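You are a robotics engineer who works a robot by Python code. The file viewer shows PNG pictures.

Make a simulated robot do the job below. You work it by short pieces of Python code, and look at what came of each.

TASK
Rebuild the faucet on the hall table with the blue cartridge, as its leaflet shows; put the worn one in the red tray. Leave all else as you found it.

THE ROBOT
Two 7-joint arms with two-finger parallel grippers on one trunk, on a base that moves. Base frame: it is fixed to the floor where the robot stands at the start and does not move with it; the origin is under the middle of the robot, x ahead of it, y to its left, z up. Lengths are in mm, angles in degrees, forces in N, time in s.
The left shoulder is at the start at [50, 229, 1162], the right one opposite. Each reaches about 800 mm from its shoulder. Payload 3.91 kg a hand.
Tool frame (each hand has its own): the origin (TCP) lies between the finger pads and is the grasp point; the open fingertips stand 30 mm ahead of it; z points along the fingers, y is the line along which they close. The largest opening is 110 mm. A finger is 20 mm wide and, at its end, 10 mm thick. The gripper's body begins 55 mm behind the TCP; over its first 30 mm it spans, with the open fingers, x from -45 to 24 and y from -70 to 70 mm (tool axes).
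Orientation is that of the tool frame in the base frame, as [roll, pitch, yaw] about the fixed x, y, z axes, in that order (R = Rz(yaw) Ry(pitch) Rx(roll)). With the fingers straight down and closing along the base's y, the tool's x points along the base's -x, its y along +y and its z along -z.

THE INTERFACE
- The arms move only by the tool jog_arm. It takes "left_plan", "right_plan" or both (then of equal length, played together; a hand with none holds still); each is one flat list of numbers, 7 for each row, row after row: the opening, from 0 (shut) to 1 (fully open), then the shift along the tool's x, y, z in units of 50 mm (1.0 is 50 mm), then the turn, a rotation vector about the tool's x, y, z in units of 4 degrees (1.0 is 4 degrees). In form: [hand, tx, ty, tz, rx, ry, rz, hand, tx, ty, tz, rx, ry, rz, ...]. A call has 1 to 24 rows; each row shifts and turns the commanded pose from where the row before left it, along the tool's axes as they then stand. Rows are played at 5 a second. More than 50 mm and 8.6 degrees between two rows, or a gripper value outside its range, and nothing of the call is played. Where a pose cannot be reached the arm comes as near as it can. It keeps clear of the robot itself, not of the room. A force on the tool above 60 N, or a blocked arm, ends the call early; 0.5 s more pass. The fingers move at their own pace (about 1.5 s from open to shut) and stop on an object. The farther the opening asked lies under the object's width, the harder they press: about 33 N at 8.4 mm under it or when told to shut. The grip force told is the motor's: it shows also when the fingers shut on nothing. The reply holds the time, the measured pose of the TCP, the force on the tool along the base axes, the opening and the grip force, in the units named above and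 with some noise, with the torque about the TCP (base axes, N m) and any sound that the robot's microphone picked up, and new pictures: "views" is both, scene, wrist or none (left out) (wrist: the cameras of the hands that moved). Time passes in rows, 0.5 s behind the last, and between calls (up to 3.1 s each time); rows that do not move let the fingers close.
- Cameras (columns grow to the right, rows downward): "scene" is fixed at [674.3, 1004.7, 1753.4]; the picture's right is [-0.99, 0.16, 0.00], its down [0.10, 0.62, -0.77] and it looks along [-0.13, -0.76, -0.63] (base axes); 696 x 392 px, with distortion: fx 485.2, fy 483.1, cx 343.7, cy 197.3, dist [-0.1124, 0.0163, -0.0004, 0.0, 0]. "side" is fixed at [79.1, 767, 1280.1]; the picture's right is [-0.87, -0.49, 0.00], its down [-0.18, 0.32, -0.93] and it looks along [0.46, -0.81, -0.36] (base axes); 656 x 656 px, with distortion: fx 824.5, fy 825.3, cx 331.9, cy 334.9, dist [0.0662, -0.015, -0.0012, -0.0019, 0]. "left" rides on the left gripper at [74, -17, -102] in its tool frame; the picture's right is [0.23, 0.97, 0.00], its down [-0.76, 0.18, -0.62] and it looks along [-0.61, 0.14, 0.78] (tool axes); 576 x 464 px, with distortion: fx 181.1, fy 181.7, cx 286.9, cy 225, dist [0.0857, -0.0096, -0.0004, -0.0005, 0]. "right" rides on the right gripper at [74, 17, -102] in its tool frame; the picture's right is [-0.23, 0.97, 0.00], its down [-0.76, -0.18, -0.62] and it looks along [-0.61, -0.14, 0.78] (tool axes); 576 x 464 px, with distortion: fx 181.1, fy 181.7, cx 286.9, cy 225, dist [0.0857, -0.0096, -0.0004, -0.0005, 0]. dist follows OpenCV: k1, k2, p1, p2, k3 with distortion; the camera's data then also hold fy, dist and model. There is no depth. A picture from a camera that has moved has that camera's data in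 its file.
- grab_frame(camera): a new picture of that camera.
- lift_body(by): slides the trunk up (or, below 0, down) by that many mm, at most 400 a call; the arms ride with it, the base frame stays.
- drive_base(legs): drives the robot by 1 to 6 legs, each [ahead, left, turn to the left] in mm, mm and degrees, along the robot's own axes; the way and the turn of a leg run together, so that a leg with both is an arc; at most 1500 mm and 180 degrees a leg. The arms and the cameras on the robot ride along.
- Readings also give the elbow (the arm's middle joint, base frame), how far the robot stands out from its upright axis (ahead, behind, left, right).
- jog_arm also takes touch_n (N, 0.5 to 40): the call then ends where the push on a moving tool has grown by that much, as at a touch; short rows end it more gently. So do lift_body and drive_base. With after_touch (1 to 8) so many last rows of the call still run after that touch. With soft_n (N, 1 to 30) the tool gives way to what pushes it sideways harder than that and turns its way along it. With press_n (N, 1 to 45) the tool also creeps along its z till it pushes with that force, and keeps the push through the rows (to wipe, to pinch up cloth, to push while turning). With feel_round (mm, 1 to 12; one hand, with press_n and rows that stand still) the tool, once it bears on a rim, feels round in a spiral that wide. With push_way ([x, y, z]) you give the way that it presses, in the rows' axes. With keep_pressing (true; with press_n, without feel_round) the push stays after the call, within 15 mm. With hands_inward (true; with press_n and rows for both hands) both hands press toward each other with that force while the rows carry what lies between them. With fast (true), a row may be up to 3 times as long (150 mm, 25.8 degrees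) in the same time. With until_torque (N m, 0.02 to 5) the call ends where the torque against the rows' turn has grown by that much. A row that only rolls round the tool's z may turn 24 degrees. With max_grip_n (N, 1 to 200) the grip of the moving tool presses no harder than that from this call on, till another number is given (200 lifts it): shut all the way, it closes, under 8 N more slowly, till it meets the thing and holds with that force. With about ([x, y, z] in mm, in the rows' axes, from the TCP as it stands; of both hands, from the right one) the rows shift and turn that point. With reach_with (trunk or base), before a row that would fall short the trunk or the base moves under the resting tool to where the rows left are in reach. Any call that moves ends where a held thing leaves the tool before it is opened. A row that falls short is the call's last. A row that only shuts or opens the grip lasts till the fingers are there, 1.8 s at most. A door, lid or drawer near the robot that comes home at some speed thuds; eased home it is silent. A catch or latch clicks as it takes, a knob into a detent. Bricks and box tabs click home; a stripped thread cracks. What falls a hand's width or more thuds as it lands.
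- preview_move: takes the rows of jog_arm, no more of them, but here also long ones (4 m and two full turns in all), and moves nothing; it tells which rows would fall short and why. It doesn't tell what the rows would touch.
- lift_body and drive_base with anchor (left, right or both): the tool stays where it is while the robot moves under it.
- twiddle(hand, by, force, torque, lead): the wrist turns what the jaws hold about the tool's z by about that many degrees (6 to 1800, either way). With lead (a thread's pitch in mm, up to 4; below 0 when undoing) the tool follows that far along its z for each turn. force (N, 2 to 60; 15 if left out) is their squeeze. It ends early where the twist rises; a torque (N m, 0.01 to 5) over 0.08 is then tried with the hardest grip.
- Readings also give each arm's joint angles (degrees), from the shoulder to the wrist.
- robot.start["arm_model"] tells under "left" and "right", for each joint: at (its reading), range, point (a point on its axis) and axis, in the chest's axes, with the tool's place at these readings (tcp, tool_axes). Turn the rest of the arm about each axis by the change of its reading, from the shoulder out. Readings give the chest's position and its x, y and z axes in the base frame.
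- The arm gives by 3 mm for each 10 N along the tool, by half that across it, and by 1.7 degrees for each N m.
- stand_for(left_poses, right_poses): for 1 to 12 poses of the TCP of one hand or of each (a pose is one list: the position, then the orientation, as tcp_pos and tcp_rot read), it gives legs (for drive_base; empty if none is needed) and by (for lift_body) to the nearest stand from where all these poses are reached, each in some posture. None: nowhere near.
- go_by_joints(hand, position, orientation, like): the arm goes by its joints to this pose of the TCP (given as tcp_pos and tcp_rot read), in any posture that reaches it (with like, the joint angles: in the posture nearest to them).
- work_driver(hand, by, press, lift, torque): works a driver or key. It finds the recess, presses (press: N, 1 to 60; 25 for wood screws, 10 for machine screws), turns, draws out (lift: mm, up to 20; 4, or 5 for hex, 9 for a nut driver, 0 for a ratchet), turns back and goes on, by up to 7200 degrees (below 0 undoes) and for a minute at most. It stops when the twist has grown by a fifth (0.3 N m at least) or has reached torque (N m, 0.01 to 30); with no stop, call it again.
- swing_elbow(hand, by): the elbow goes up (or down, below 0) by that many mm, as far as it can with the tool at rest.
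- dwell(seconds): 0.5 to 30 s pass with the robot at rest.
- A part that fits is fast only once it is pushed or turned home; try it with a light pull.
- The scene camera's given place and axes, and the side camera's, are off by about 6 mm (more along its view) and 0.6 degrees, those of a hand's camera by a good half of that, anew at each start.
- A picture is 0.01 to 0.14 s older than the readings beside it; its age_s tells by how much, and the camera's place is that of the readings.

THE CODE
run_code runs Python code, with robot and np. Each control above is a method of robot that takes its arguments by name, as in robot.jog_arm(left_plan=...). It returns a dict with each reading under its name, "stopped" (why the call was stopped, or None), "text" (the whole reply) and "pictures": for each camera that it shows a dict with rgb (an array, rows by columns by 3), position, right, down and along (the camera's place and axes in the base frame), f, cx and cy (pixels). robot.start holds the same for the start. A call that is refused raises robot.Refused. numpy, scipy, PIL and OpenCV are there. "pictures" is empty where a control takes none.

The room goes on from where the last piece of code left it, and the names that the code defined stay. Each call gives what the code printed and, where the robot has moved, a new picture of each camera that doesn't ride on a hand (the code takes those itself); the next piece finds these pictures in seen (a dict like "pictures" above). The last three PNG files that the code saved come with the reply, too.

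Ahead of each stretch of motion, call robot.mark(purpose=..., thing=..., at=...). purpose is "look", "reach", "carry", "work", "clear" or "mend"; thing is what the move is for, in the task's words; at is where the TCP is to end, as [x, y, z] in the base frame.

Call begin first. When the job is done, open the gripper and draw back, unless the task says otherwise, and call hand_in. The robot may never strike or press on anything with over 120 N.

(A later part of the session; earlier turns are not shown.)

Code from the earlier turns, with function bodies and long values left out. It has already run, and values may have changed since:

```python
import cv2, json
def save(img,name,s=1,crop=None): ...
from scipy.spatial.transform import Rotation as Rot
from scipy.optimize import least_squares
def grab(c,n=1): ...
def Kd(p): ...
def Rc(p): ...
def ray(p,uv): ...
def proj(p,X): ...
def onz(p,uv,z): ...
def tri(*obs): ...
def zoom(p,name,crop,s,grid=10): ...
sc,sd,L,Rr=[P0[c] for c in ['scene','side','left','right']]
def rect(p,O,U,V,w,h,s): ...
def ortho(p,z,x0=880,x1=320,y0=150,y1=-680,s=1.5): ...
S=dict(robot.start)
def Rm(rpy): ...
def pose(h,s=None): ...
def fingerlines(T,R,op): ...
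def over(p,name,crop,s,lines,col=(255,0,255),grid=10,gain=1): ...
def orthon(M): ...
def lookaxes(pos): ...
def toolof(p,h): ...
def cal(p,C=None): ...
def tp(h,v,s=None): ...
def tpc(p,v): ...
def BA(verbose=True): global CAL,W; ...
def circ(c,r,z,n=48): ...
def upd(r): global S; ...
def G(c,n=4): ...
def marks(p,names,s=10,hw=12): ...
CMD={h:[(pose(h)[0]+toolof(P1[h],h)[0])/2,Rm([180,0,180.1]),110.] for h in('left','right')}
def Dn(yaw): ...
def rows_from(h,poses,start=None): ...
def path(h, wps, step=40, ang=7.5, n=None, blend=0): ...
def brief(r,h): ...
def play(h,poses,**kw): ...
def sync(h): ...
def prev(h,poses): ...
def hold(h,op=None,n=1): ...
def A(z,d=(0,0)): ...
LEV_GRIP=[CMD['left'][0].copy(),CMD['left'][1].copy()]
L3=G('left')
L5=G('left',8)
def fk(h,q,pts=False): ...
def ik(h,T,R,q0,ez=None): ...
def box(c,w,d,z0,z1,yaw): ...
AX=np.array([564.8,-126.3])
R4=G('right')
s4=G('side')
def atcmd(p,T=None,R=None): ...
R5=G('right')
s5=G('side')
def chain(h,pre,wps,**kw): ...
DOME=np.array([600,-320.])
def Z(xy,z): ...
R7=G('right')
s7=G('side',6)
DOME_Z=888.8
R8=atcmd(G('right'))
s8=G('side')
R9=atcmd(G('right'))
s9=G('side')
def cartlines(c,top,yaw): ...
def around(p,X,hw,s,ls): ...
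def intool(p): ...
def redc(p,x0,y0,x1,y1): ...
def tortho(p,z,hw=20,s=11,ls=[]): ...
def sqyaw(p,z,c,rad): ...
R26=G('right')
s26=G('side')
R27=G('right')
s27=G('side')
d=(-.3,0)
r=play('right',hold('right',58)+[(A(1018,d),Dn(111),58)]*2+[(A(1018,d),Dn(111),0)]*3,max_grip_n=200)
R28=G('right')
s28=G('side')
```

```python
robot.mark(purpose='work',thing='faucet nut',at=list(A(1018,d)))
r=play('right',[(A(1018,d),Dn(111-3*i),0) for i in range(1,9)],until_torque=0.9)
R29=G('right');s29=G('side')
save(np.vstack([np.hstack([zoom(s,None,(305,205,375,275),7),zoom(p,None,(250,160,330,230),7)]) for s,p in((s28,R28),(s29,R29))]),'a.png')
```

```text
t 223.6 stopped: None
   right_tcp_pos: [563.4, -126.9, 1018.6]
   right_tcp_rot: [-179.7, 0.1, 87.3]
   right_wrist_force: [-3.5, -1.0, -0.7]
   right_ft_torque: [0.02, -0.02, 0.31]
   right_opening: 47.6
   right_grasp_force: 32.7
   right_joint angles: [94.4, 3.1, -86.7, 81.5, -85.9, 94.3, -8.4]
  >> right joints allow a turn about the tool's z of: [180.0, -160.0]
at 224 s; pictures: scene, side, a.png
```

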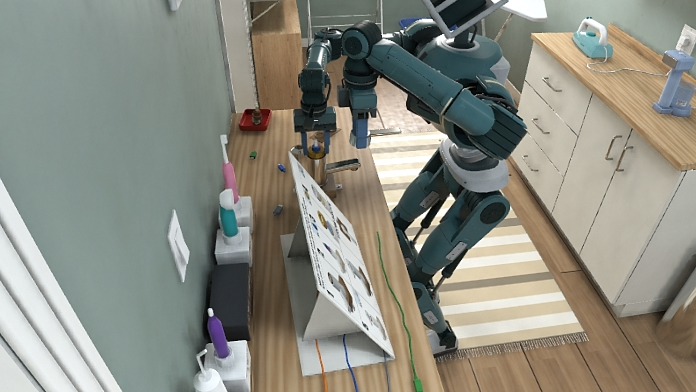

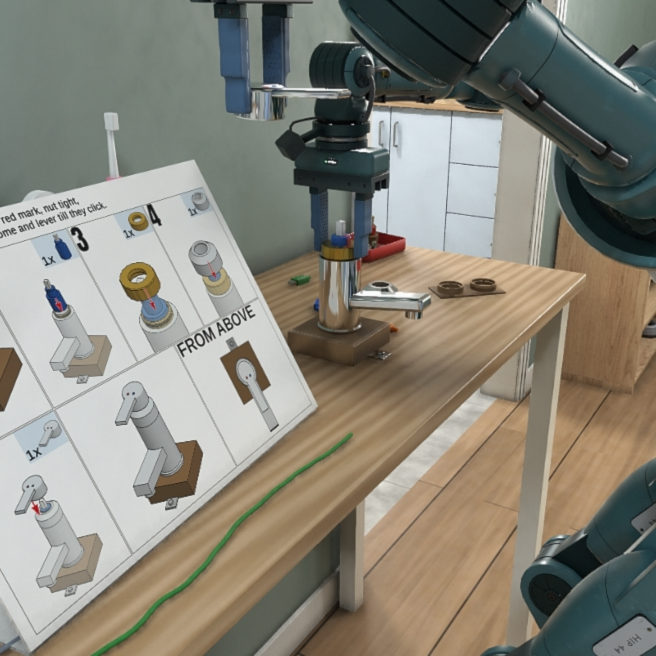

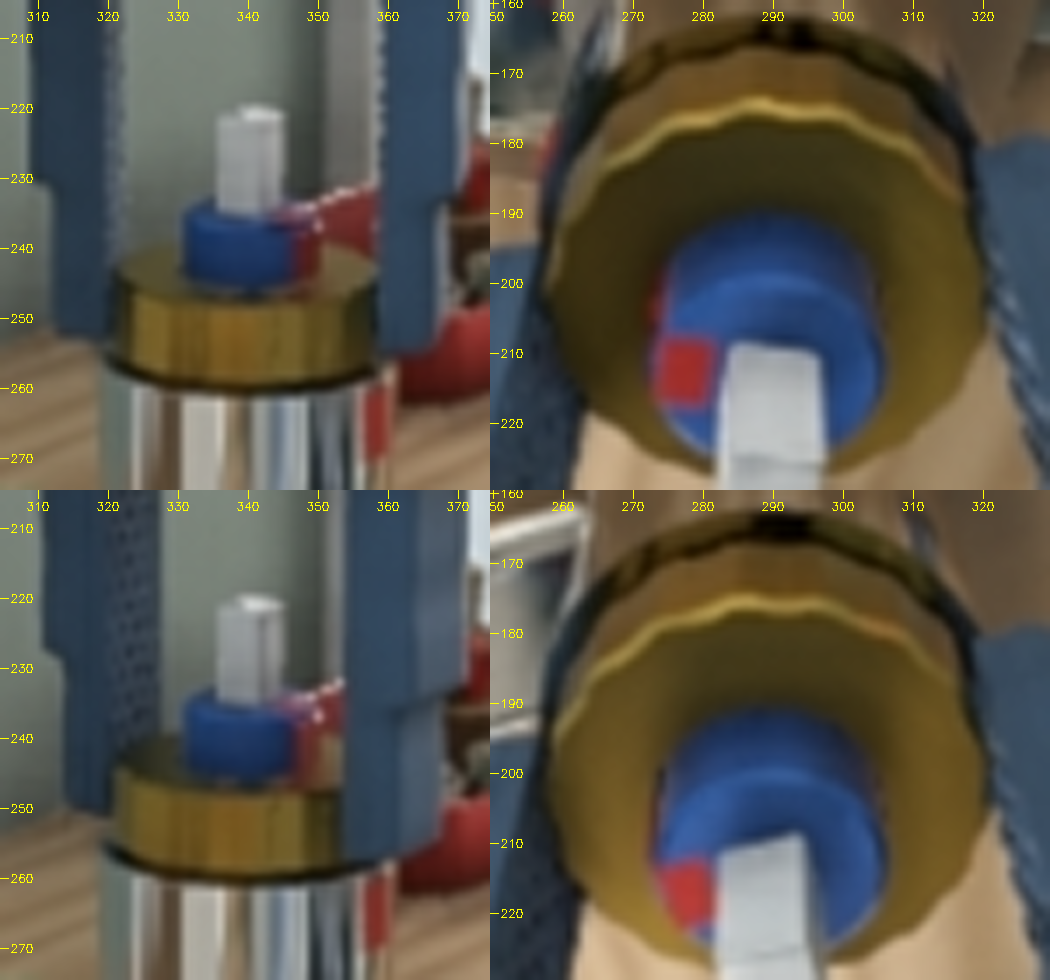

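```python
from scipy.ndimage import map_coordinates,gaussian_filter
def polar(p,z,c,rs,th):
    X=np.stack([c[0]+rs[:,None]*np.cos(th),c[1]+rs[:,None]*np.sin(th),np.full((len(rs),len(th)),z)],-1)
    uv=proj(intool(p),X.reshape(-1,3))
    return np.stack([map_coordinates(p['rgb'][...,k].astype(float),[uv[:,1],uv[:,0]],order=3) for k in range(3)],-1).reshape(len(rs),len(th),3)
ims=[]
for nm,p,yaw,z in (('R8',R8,117.8,-20),('R9',R9,117.8,-18.5),('R26',R26,39.7,-17),('R27',R27,110.9,-16),('R28',R28,111.1,-20.5),('R29',R29,87.3,-20.5)):
    th=np.radians(np.arange(110,230,.25));rs=np.arange(18,28,.1)
    c=(0,1.8) if nm=='R27' else (0,0)
    im=polar(p,z,c,rs,th);ims.append(cv2.resize(np.clip(im,0,255).astype(np.uint8),None,fx=2.5,fy=1.4))
    g=gaussian_filter(im[...,0],(2,2),order=(1,0));w=np.clip(g-.5*g.max(0),0,None);e=(w*rs[:,None]).sum(0)/w.sum(0)
    out=[]
    for n in (15,16,17,18,20):
        M=np.c_[np.ones_like(th),np.cos(th),np.sin(th),np.cos(3*th),np.sin(3*th),np.cos(n*th),np.sin(n*th)];k=np.linalg.lstsq(M,e,rcond=None)[0]
        ph=np.degrees(np.arctan2(k[-1],k[-2]))/n;out.append((n,round(float(np.hypot(*k[-2:])),2),round(float(ph%(360/n)),1),round(float((ph+yaw-180)%(360/n)),1)))
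    print(nm,out)
save(np.vstack(ims),'a.png')
```

```text
R8 [(15, 0.18, 7.3, 17.1), (16, 0.5, 18.0, 0.8), (17, 0.5, 5.3, 6.6), (18, 0.29, 12.8, 10.6), (20, 0.36, 4.9, 14.7)]
R9 [(15, 0.06, 19.3, 5.1), (16, 0.07, 1.4, 6.7), (17, 0.14, 6.5, 7.8), (18, 0.32, 14.1, 11.9), (20, 0.33, 10.7, 2.5)]
R26 [(15, 0.46, 6.0, 9.7), (16, 0.36, 11.7, 6.4), (17, 0.54, 17.8, 4.5), (18, 0.66, 4.6, 4.3), (20, 0.38, 17.6, 3.3)]
R27 [(15, 0.51, 3.6, 6.5), (16, 0.32, 11.5, 9.9), (17, 0.24, 16.7, 11.1), (18, 0.24, 2.6, 13.5), (20, 0.31, 12.0, 14.9)]
R28 [(15, 0.05, 15.5, 18.6), (16, 0.11, 3.3, 1.9), (17, 0.01, 0.5, 16.3), (18, 0.24, 12.0, 3.1), (20, 0.4, 9.9, 13.0)]
R29 [(15, 0.23, 4.2, 7.5), (16, 0.17, 1.0, 20.8), (17, 0.44, 11.2, 3.2), (18, 0.4, 19.0, 6.3), (20, 0.46, 10.4, 7.7)]
at 224 s; pictures: a.png
```

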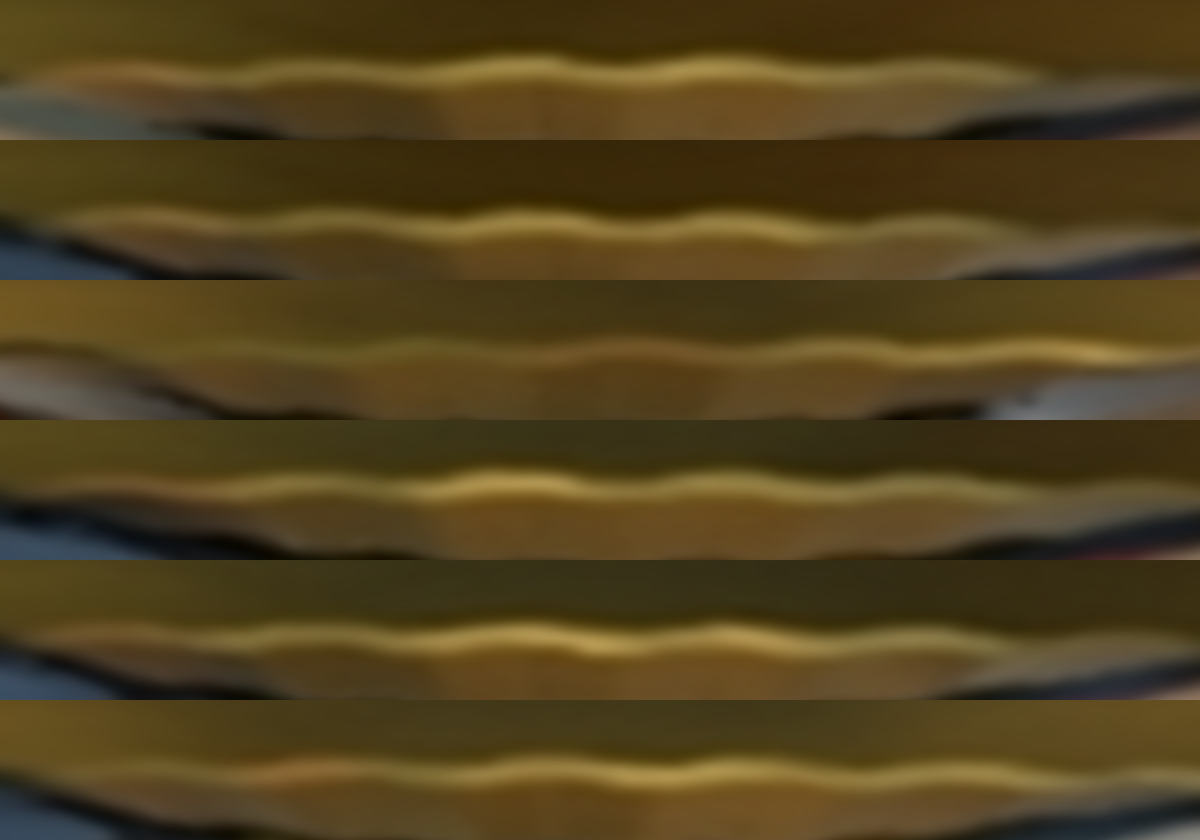

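```python
s29=G('side',12)
def edge(s,c0,c1,r0,r1,ch=0):
    a=s['rgb'][r0:r1,c0:c1].astype(float)[...,ch].mean(1);return a
np.set_printoptions(precision=1,linewidth=200)
for nm,s in (('s7',s7),('s8',s8),('s9',s9),('s27',s27),('s28',s28),('s29',s29)):
    print(nm,edge(s,333,347,243,265))
np.set_printoptions(precision=2)
save(np.vstack([np.hstack([zoom(s,None,(316,234,364,268),10) for s in ss]) for ss in ((s7,s8,s9),(s27,s28,s29))]),'a.png')
```

```text
s7 [ 60.4  58.1  62.   71.2  69.   87.9 108.9 113.  113.2 113.1 112.2 111.1 109.8 108.9 108.1 105.1  76.1  45.7  81.4 144.6 147.1 144.3]
s8 [ 57.3  54.9  59.5  69.3  66.2  85.2 107.6 112.5 112.9 112.1 110.9 109.9 108.8 107.9 107.6 104.6  75.6  46.4  80.3 141.6 144.1 141.6]
s9 [ 55.2  53.   57.7  66.1  65.7  87.  109.9 115.1 115.1 114.4 113.1 111.6 110.5 109.1 108.9 105.9  76.2  46.2  80.4 141.7 143.8 141.9]
s27 [ 27.6  28.6  38.5  53.9  57.2  79.9 108.2 116.5 117.1 117.1 115.2 112.6 111.5 111.  110.4 107.2  78.7  47.   80.7 142.  143.9 141.4]
s28 [ 27.   28.1  38.1  53.4  56.4  79.7 109.2 117.1 117.1 117.1 115.4 113.1 111.7 110.5 109.9 106.6  78.6  47.1  80.9 141.9 143.9 141.4]
s29 [ 25.8  26.5  33.9  47.8  55.9  79.6 105.9 111.9 113.4 114.4 114.1 114.1 113.8 113.5 113.5 110.6  80.9  47.3  80.4 141.8 143.9 141.5]
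at 224 s; pictures: a.png
```

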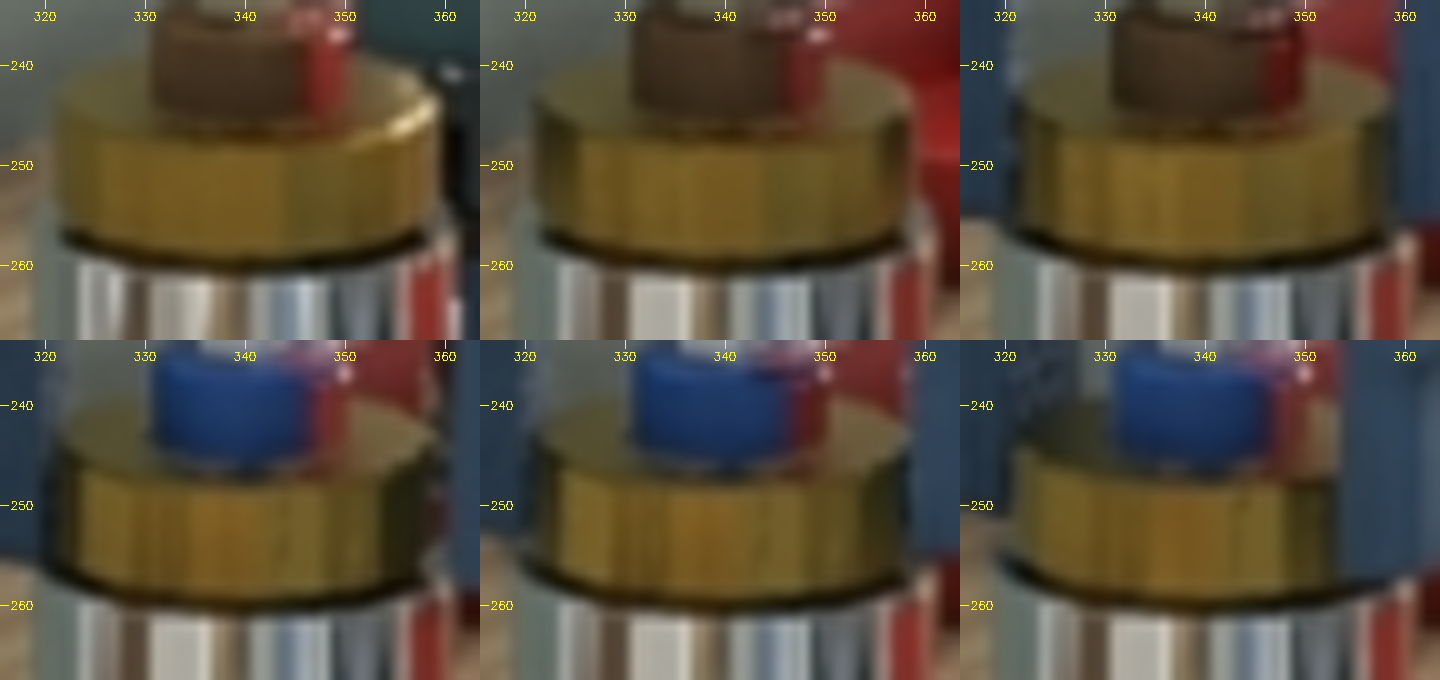

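```python
robot.mark(purpose='clear',thing='faucet nut',at=list(A(1018,d)))
r=play('right',hold('right',64))
R30=G('right')
CMD['right'][0]=CMD['right'][0]+np.array([0,0,.7]);CMD['right'][1]=Rm([(S['right_tcp_rot'][0]%360+180)/2,S['right_tcp_rot'][1]/2,87.1])
robot.mark(purpose='reach',thing='faucet dome',at=list(Z(DOME,DOME_Z)))
r=play('right',path('right',[(A(1085),Dn(92),68),(Z([580,-215],1078),Dn(125),72),(Z(DOME,965),Dn(172),72),(Z(DOME,893),Dn(178),72)],step=36,blend=.8))
R31=atcmd(G('right',4));s31=G('side',6);print(fk('right',S['right_joint angles'])[0])
save(np.hstack([tortho(p,z,40,8,[circ((0,0),18,0),circ((0,0),13.2,0)]) for p,z in((R7,-7),(R31,-7-(S['right_tcp_pos'][2]-889.2)))]),'b.png')
```

```text
t 224.1 stopped: None
   right_tcp_pos: [563.6, -126.7, 1018.4]
   right_tcp_rot: [-179.8, 0.1, 86.6]
   right_wrist_force: [-0.2, -0.9, -0.3]
   right_mean force: [-0.88, -0.04, 0.02]
   right_ft_torque: [0.01, -0.02, 0.03]
   right_opening: 63.8
   right_grasp_force: 0.0
   right_joint angles: [94.4, 3.1, -86.7, 81.2, -85.9, 94.3, -8.1]
  >> right joints allow a turn about the tool's z of: [180.0, -160.0]
t 227.7 stopped: None
   right_tcp_pos: [600.2, -319.6, 892.6]
   right_tcp_rot: [179.7, 0.2, 177.7]
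   right_wrist_force: [1.1, -0.7, 0.6]
   right_ft_torque: [0.03, -0.02, 0.01]
   right_opening: 72.9
   right_grasp_force: 0.0
   right_joint angles: [79.2, 33.8, -89.5, 95.3, -99.5, 85.1, -115.8]
  >> right joints allow a turn about the tool's z of: [290.0, -50.0]
[ 599.51 -319.18  893.69]
at 228 s; pictures: scene, side, b.png
```

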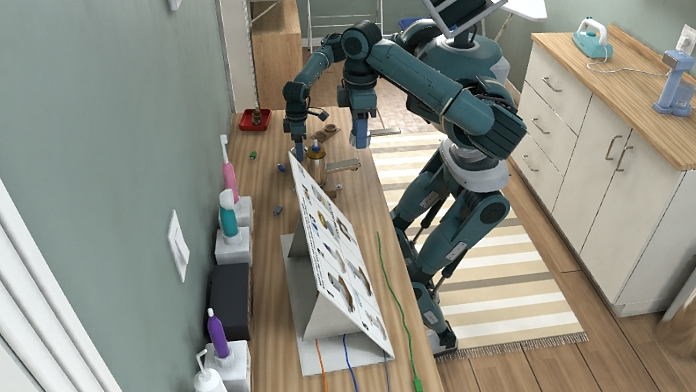

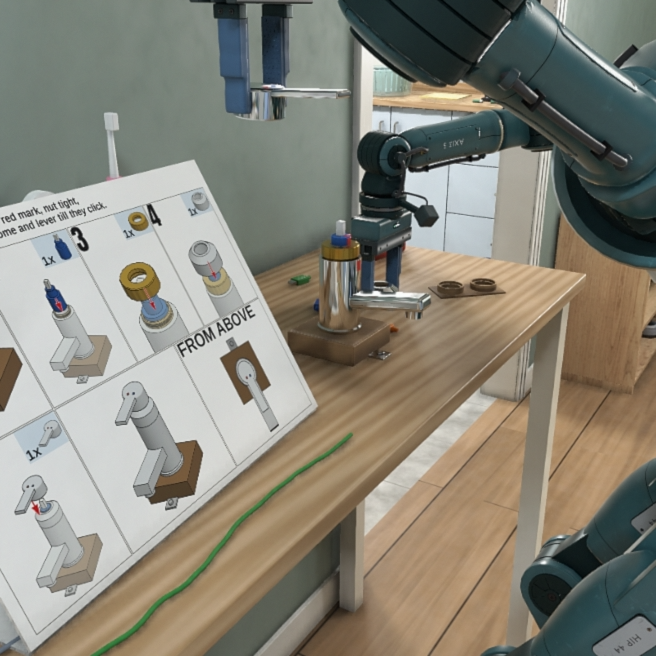

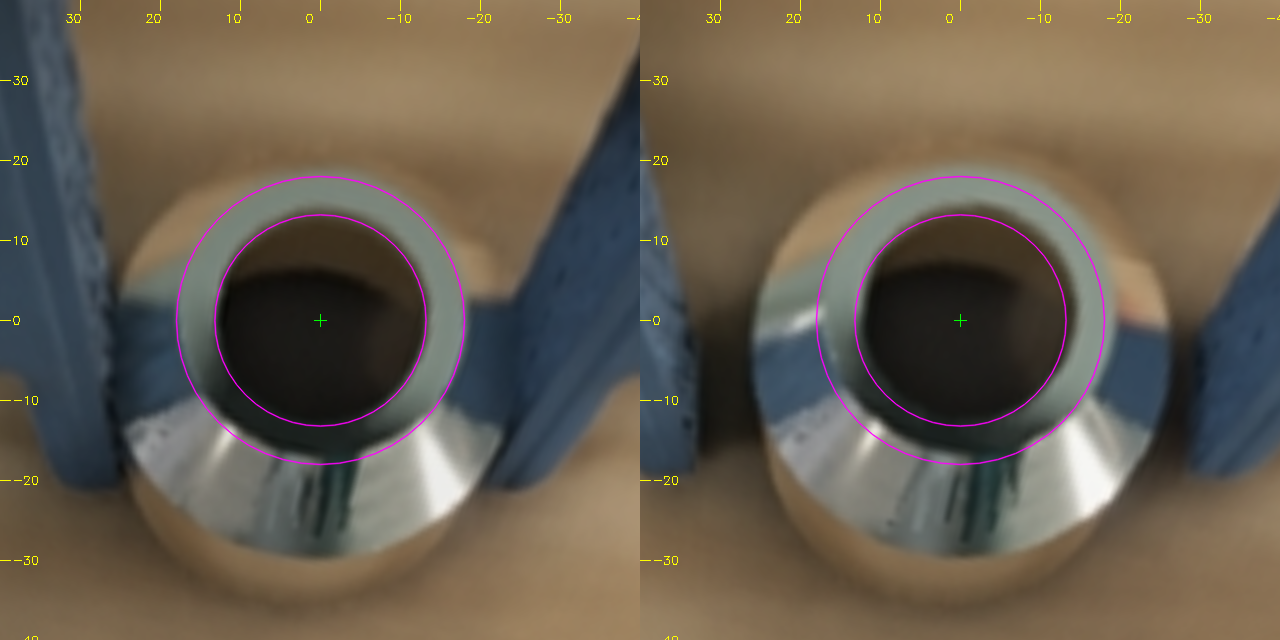

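```python
DG=DOME+[.3,-1.0]
robot.mark(purpose='reach',thing='faucet dome',at=list(Z(DG,891)))
r=play('right',[(Z(DG,891),Dn(178),63)]+[(Z(DG,891),Dn(178),0)]*2)
R32=atcmd(G('right',4))
if 51<S['right_opening']<57:
    robot.mark(purpose='carry',thing='faucet dome',at=list(A(1016.5)))
    pre=[(Z(DG,897),Dn(178),0)]
    d=(-.4,.6)
    r=play('right',chain('right',pre,[(Z(DG,970),None,0),(Z([580,-220],1088),None,0),(A(1094,d),None,0),(A(1068,d),None,0)],step=36,blend=.7)+[(A(1065,d),Dn(178),0)])
R33=atcmd(G('right',6));s33=G('side',6);print(fk('right',S['right_joint angles'])[0])
c=AX+d
ls=[circ(c,27.1,1065-15.5),circ(c,27.1,1065-35.5),circ(c,13.2,1065-8.5)]
l2=[circ(AX,23.7,997.5),circ(AX,27,981)]+box(AX,9,9,1008,1026.5,178)
save(np.hstack([over(cal(s33),None,(310,185,370,265),9,ls+l2),over(cal(R33),None,(245,135,335,235),7.2,ls[::2]+l2)]),'a.png')
```

```text
t 228.6 stopped: None
   right_tcp_pos: [599.7, -321.3, 890.8]
   right_tcp_rot: [179.8, 0.2, 177.7]
   right_wrist_force: [0.2, -0.3, 0.8]
   right_mean force: [0.8, -0.52, 1.15]
   right_ft_torque: [0.02, 0.02, 0.01]
   right_opening: 53.8
   right_grasp_force: 32.9
   right_joint angles: [79.0, 33.9, -89.6, 95.3, -99.7, 84.9, -115.8]
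  >> right joints allow a turn about the tool's z of: [290.0, -50.0]
t 231.5 stopped: None
   right_tcp_pos: [565.6, -124.5, 1064.2]
   right_tcp_rot: [179.7, 0.2, 177.7]
   right_wrist_force: [-1.1, 0.8, 0.8]
   right_ft_torque: [0.02, 0.03, 0.0]
   right_opening: 53.8
   right_grasp_force: 32.6
   right_joint angles: [99.9, 2.4, -84.9, 79.3, -81.4, 97.0, -99.7]
  >> right joints allow a turn about the tool's z of: [310.0, -70.0]
[ 564.58 -124.27 1067.08]
at 232 s; pictures: scene, side, a.png
```

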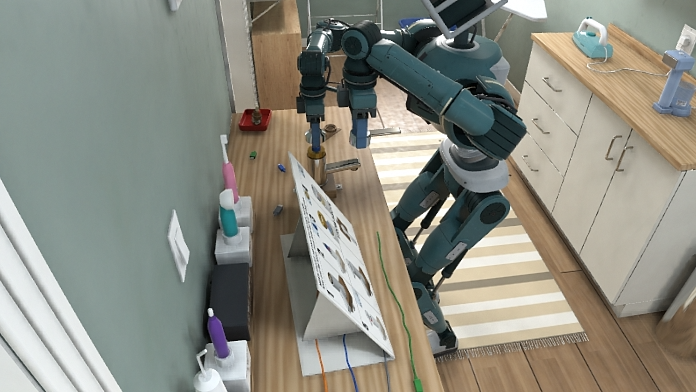

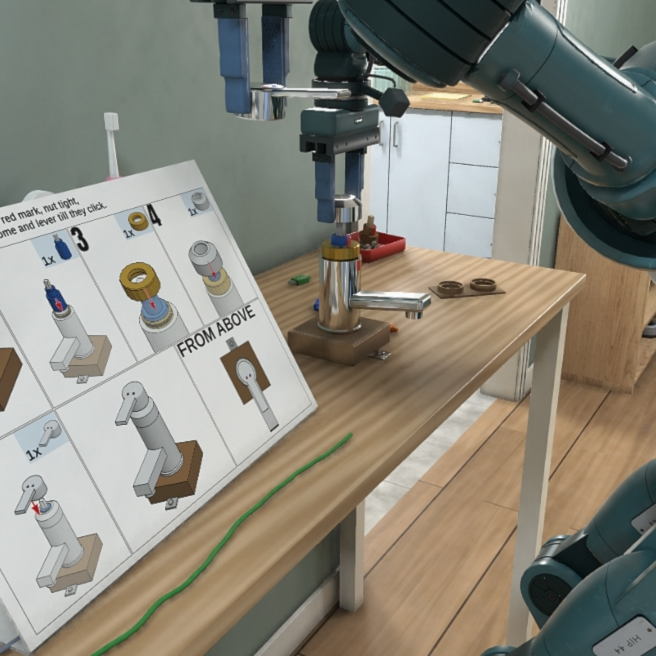

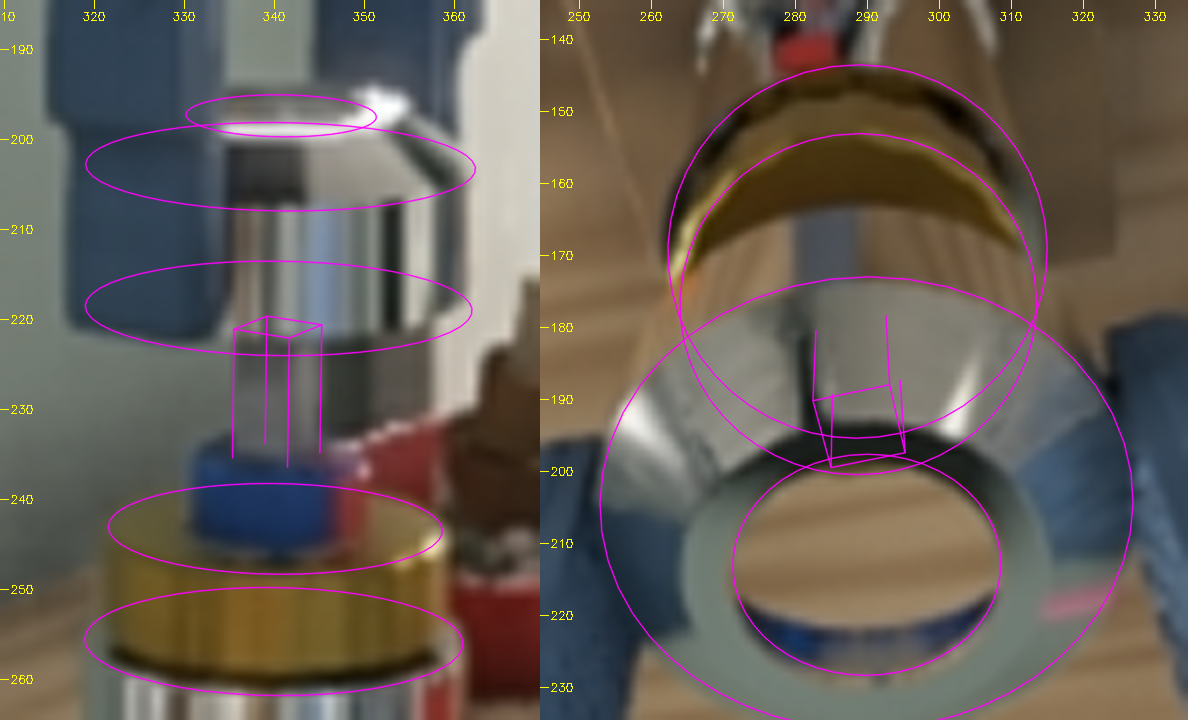

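```python
d=(-.4,-1.5)
robot.mark(purpose='carry',thing='faucet dome',at=list(A(1015,d)))
zs=[1060,1055,1050,1045,1040,1036,1033,1030.5,1028,1025,1022,1020,1018,1016.5,1015,1013.5,1012,1010.5]
r=play('right',[(A(z,d),Dn(178),0) for z in zs],touch_n=6)
R34=atcmd(G('right',4));s34=G('side',4);print(fk('right',S['right_joint angles'])[0])
save(np.vstack([np.hstack([zoom(s,None,(310,205,370,275),7),zoom(p,None,(245,155,335,225),7)]) for s,p in((s5,R5),(s34,R34))]),'a.png')
```

```text
t 234.1 stopped: stopped in row 11 (right hand): the force on the tool changed by as much as was asked; the commanded pose now lies on the row's line, as far along as the tool got
   right_tcp_pos: [566.4, -128.2, 1031.4]
   right_tcp_rot: [179.8, 0.2, 177.7]
   right_wrist_force: [-1.3, -0.2, 0.3]
   right_ft_torque: [0.02, -0.01, -0.03]
   right_opening: 53.8
   right_grasp_force: 32.9
   right_joint angles: [96.8, 3.4, -87.1, 81.4, -83.9, 94.1, -99.3]
  >> right joints allow a turn about the tool's z of: [300.0, -70.0]
  >> stopped in row 11 (right hand): the force on the tool changed by as much as was asked; the commanded pose now lies on the row's line, as far along as the tool got
[ 565.08 -127.27 1033.65]
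at 234 s; pictures: scene, side, a.png
```

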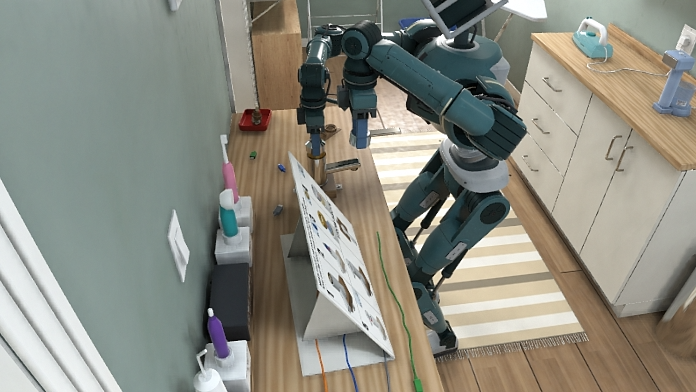

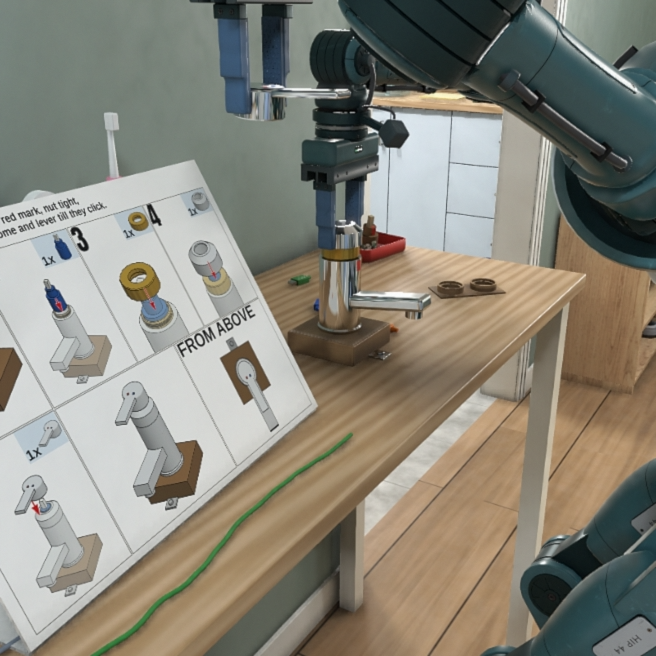

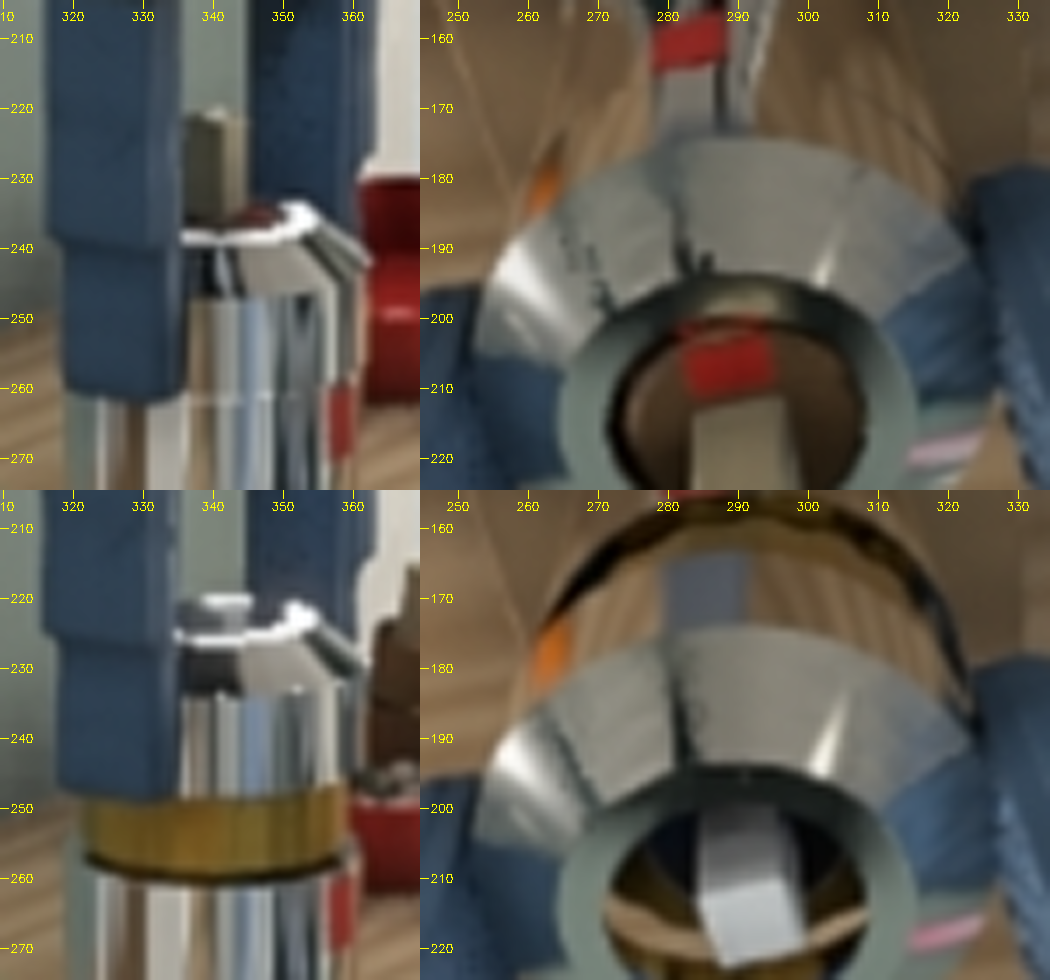

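```python
CMD['right']=[A(1032,(1.2,-1.3)),Dn(178),0]
d=(-.2,0)
robot.mark(purpose='carry',thing='faucet dome',at=list(A(1014,d)))
zs=[1032.3,1031,1029,1027,1024.5,1022,1020,1018,1016.5,1015,1013.5,1012,1010.5,1009]
r=play('right',[(A(z,d),Dn(178),0) for z in zs],touch_n=8)
R35=atcmd(G('right',4));s35=G('side',4);print(fk('right',S['right_joint angles'])[0])
save(np.vstack([np.hstack([zoom(s,None,(310,205,370,275),7),zoom(p,None,(245,155,335,225),7)]) for s,p in((s4,R4),(s35,R35))]),'a.png')
```

```text
t 237.3 stopped: stopped in row 13 (right hand): the force on the tool changed by as much as was asked; the commanded pose now lies on the row's line, as far along as the tool got
   right_tcp_pos: [564.8, -124.4, 1014.3]
   right_tcp_rot: [-180.0, 0.3, 177.7]
   right_wrist_force: [0.1, -0.3, 0.7]
   right_ft_torque: [-0.08, -0.08, -0.01]
   right_opening: 53.8
   right_grasp_force: 32.7
   right_joint angles: [95.4, 3.1, -88.2, 81.8, -85.2, 92.7, -98.8]
  >> right joints allow a turn about the tool's z of: [270.0, -70.0]
  >> heard: snap
  >> stopped in row 13 (right hand): the force on the tool changed by as much as was asked; the commanded pose now lies on the row's line, as far along as the tool got
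[ 563.86 -124.58 1017.85]
at 237 s; pictures: scene, side, a.png
```

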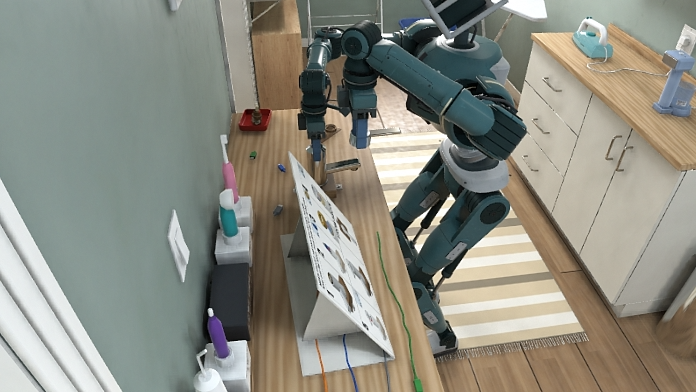

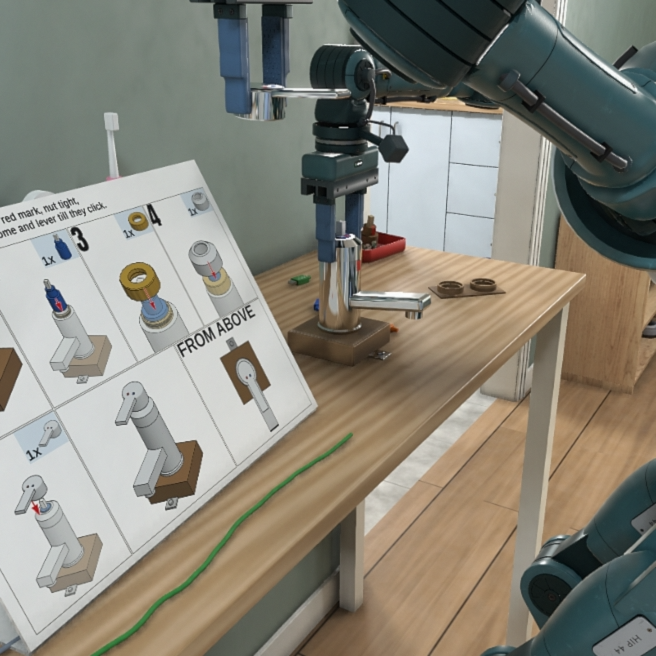

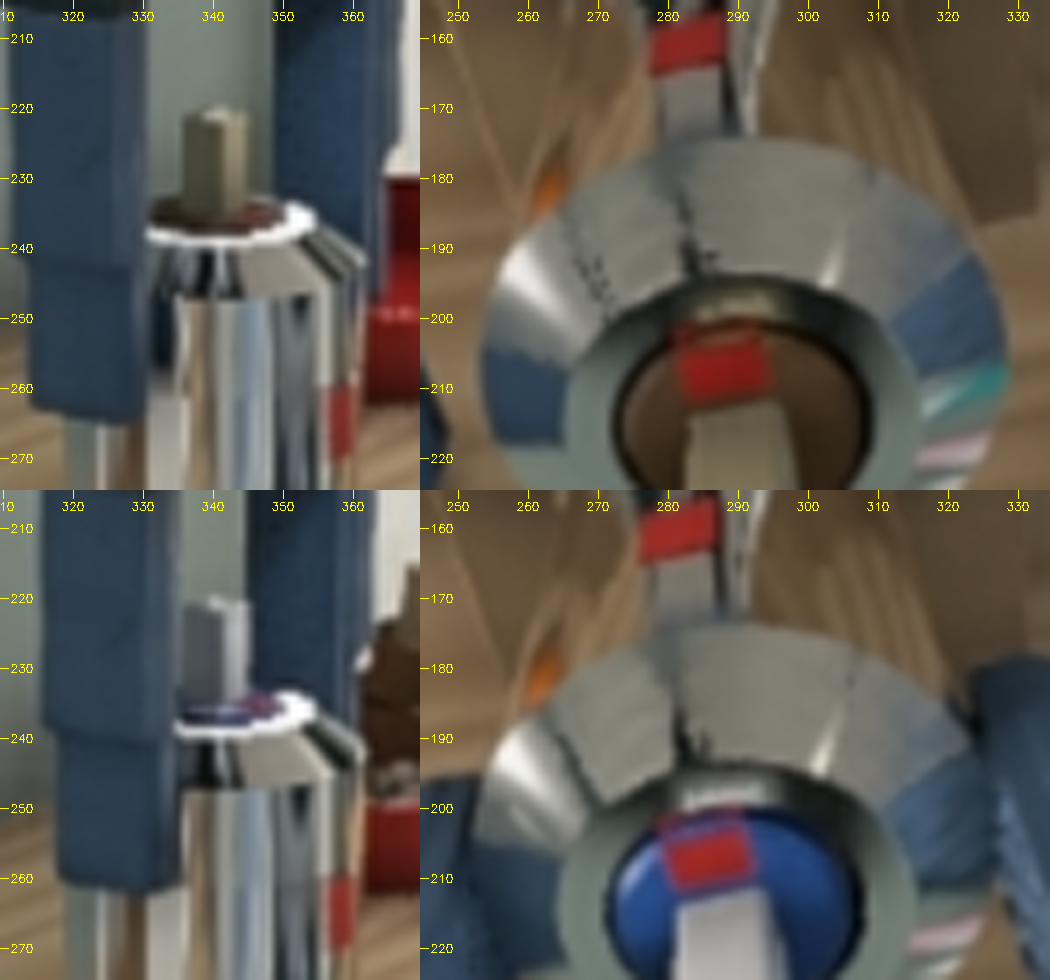

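```python
CMD['right']=[A(1015,(-.2,.8)),Dn(178),0]
RP=np.array([520,-345,1085.])
robot.mark(purpose='clear',thing='faucet dome',at=list(RP))
r=play('right',hold('right',72))
R36=G('right',6)
r=play('right',path('right',[(A(1090,(-.2,.8)),None,80),(RP,None,110)],step=36,blend=.7))
s36=G('side',8);L36=G('left',8);R37=G('right',4)
print('stem yaw',[sqyaw(p,-7,(-7.5,0),5.5) for p in (R4,R5,R35,R36)])
save(np.hstack([tortho(R4,-6,20,11),tortho(R36,-7,20,11),zoom(s36,None,(315,215,370,270),8)]),'a.png')
save(np.hstack([zoom(p,None,(255,30,375,245),4.5) for p in (L3,L5,L36)]),'b.png')
over(cal(s36),'c.png',(210,60,360,130),9,fingerlines(np.array([498.6,148.9,1224]),Dn(178.2),44))
```

```text
t 237.8 stopped: None
   right_tcp_pos: [565.3, -125.7, 1015.7]
   right_tcp_rot: [-180.0, 0.3, 177.7]
   right_wrist_force: [0.0, 1.2, -0.2]
   right_mean force: [0.07, 0.0, 0.17]
   right_ft_torque: [0.01, 0.01, 0.02]
   right_opening: 72.3
   right_grasp_force: 0.1
   right_joint angles: [95.4, 3.1, -88.2, 82.0, -85.2, 92.7, -98.6]
  >> right joints allow a turn about the tool's z of: [270.0, -70.0]
t 240.3 stopped: None
   right_tcp_pos: [518.4, -347.6, 1085.2]
   right_tcp_rot: [179.8, -0.1, 177.8]
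   right_wrist_force: [0.3, -0.2, 0.4]
   right_ft_torque: [-0.03, 0.03, 0.03]
   right_opening: 107.6
   right_grasp_force: 0.0
   right_joint angles: [99.4, 43.9, -79.0, 113.9, -76.3, 102.9, -105.5]
  >> right joints allow a turn about the tool's z of: [280.0, -60.0]
stem yaw [np.float32(-3.9309072), np.float32(-5.323263), np.float32(-0.81089526), np.float32(-4.709272)]
at 240 s; pictures: scene, side, a.png, b.png, c.png
```

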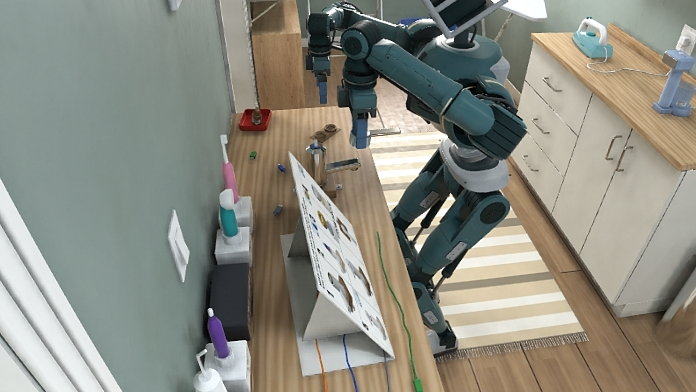

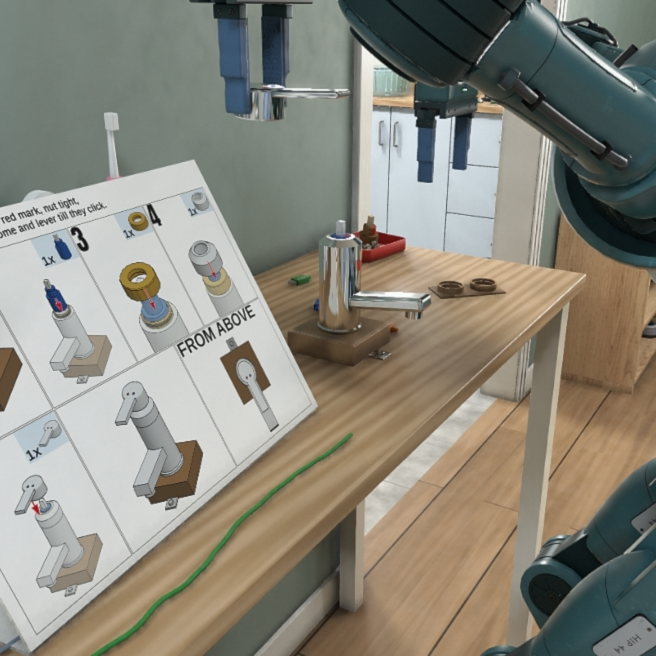

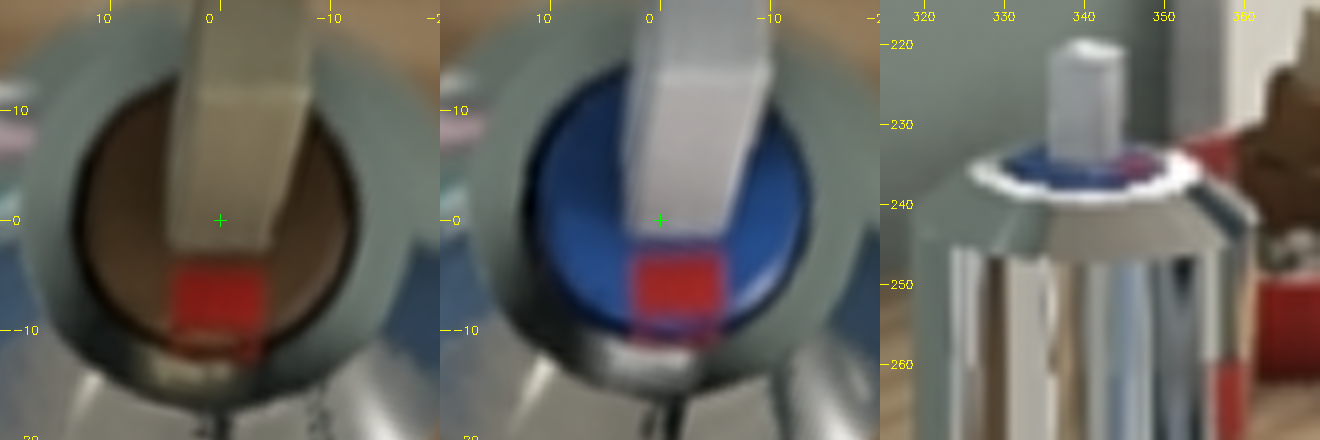

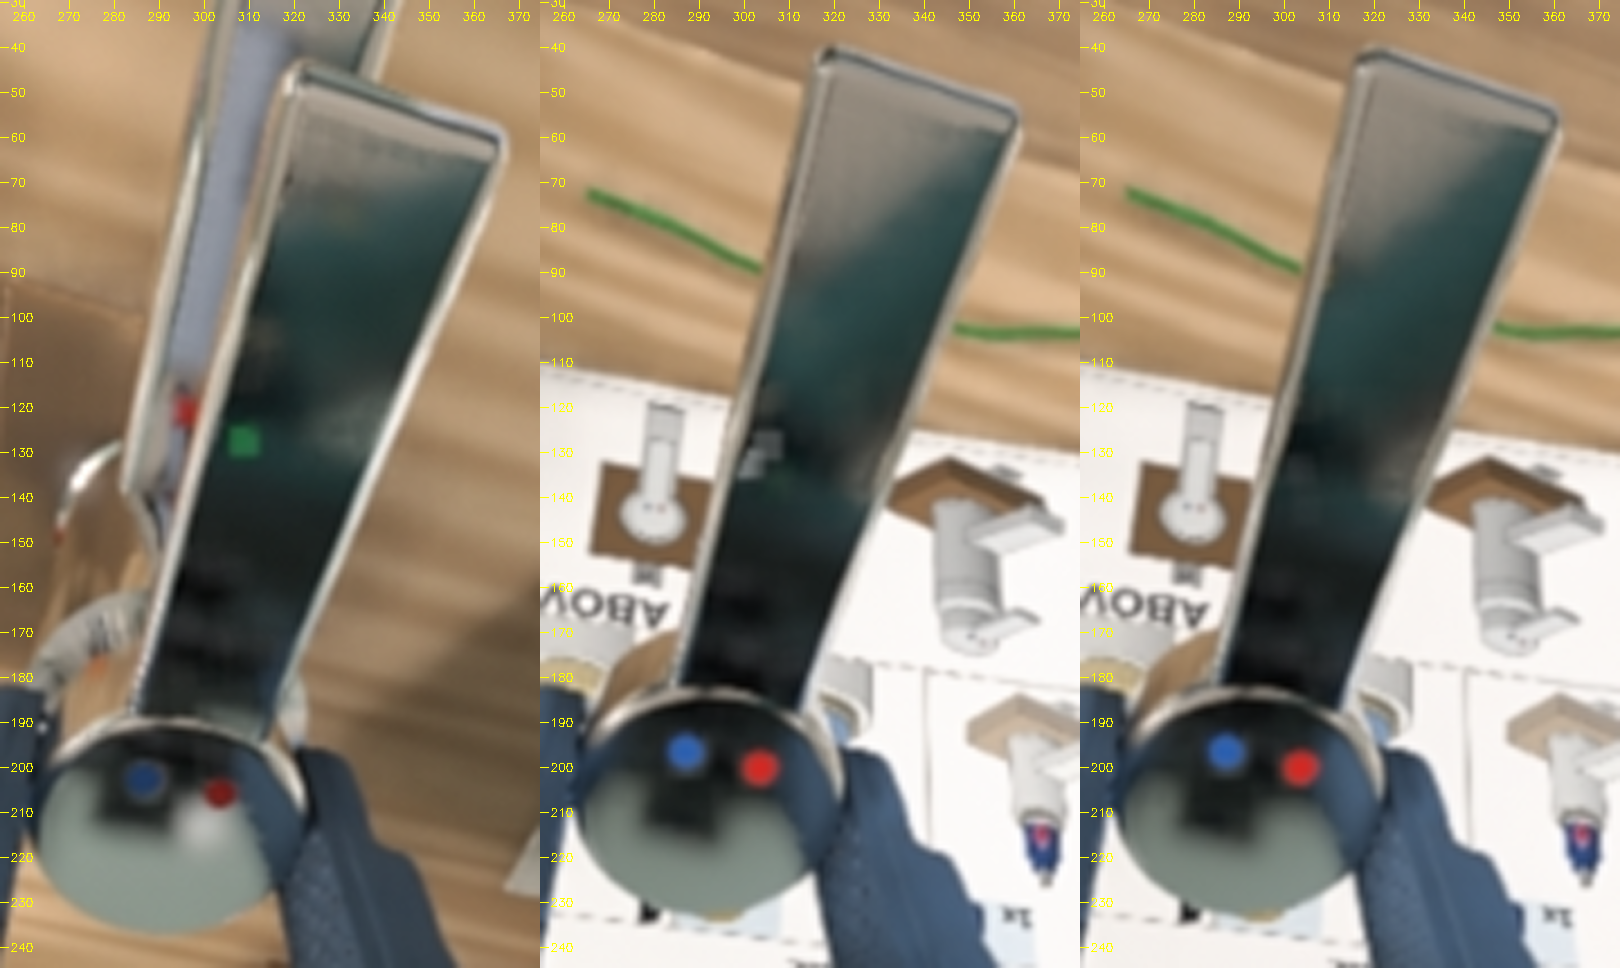

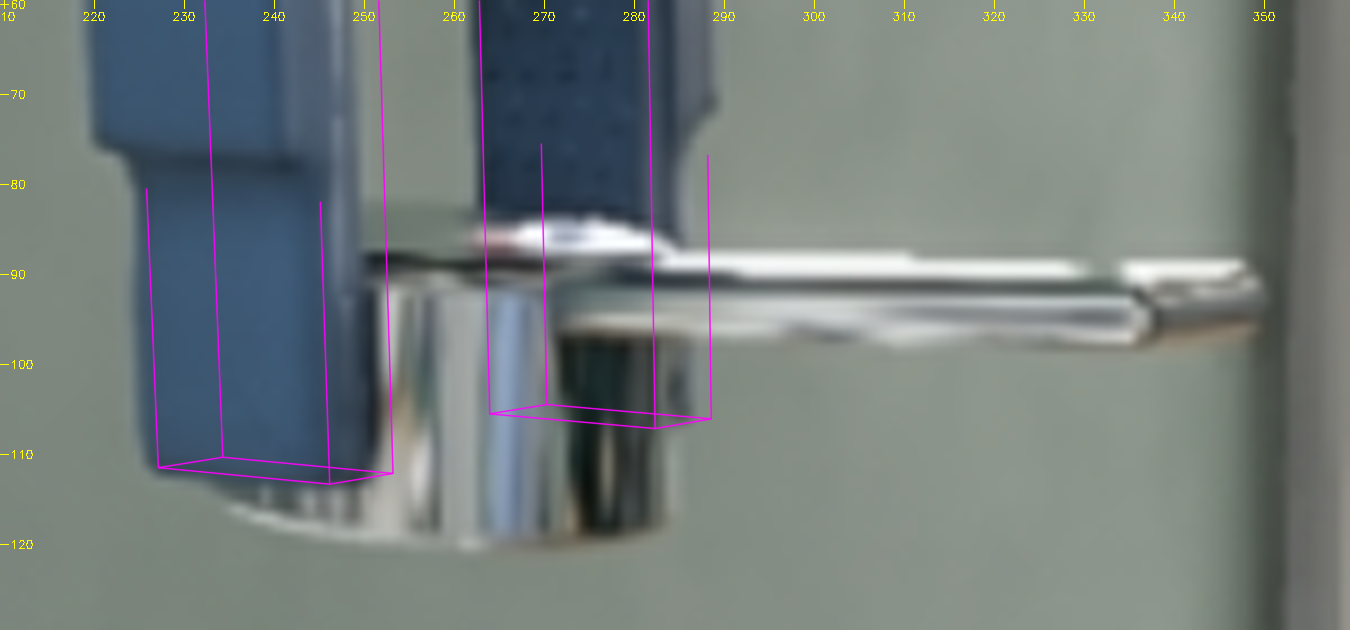

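```python
pa,pb=intool(L3),intool(L36)
fa=[((303.5,205.7),-7.8),((286.7,202.5),-7.8),((319.3,42.8),-3),((367.8,58.3),-3),((291,237),-9)]
fb=[(303.6,200),(287,196.5),(316.8,39.8),(361.8,53.8),(291,233)]
Xa=np.array([onz(pa,uv,z) for uv,z in fa]);print(Xa)
hub0=(Xa[0]+Xa[1])/2+np.array([9.6,0,-.3]);print('hub top in hand',hub0)
tipl=(Xa[2]+Xa[3])/2+[1,0,2.3]
Rz=Rot.from_euler('z',-1.8,degrees=True).as_matrix();csd=cal(sd)
def mv(x,X): return (X-hub0)@Rot.from_euler('yz',[x[3],x[4]],degrees=True).as_matrix().T+hub0+x[:3]
def res(x):
    r=list(((proj(pb,mv(x,Xa))-fb)/.4).ravel())
    T0=np.array([566,-126.1,1042.3]);Q=np.array([Xa[0],tipl])
    a=proj(csd,Q@Rz.T+T0);b=proj(csd,mv(x,Q)@Rz.T+T0+[0,0,12])
    r+=list((((b-a)-[[1.5,-5.5],[1,-2.2]])/.5).ravel())
    b=proj(csd,mv(x,Q)@Rz.T+[498.6,148.9,1224]);r+=list(((b[1]-b[0])-[342-264.3,90-85.8])/[1.5,.7])
    return np.r_[r,x[1]/.3]
o=least_squares(res,np.zeros(5));print(o.x,o.fun);print(np.sqrt(np.diag(np.linalg.inv(o.jac.T@o.jac))))
LX=o.x
# hand pose that puts the lever back where it was
Rl=Rot.from_euler('yz',[LX[3],LX[4]],degrees=True).as_matrix();Rz2=Rot.from_euler('z',-2,degrees=True).as_matrix()
Rloc=Rz2@Rl.T
hubw=LEV_GRIP[0]+Rz2@hub0
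LT=hubw-Rloc@(hub0+LX[:3]);LR=Rloc@Dn(180)
print(hubw,LT,Rot.from_matrix(LR).as_euler('xyz',degrees=True))
prev('left',[(LT+[0,0,100],LR,0),(LT,LR,0)])
```

```text
[[-10.12   6.4   -7.8 ]
 [-10.    -5.59  -7.8 ]
 [-84.92  -9.75  -3.  ]
 [-84.97  10.78  -3.  ]
 [ 21.28   5.15  -9.  ]]
hub top in hand [-0.46  0.41 -8.1 ]
[-1.65 -0.16 -4.21 -4.13  0.06] [-0.38  0.01  0.01  0.8   0.51 -0.67 -0.42  0.4   0.67  0.76 -0.4   0.06  1.22  1.88  0.47 -2.   -0.52]
[0.09 0.15 0.27 0.3  0.13]
[ 564.26 -125.88 1034.9 ] [ 567.24 -126.23 1047.03] [-180.     -4.13  177.94]
every row is in reach
at 240 s; pictures: scene, side
```

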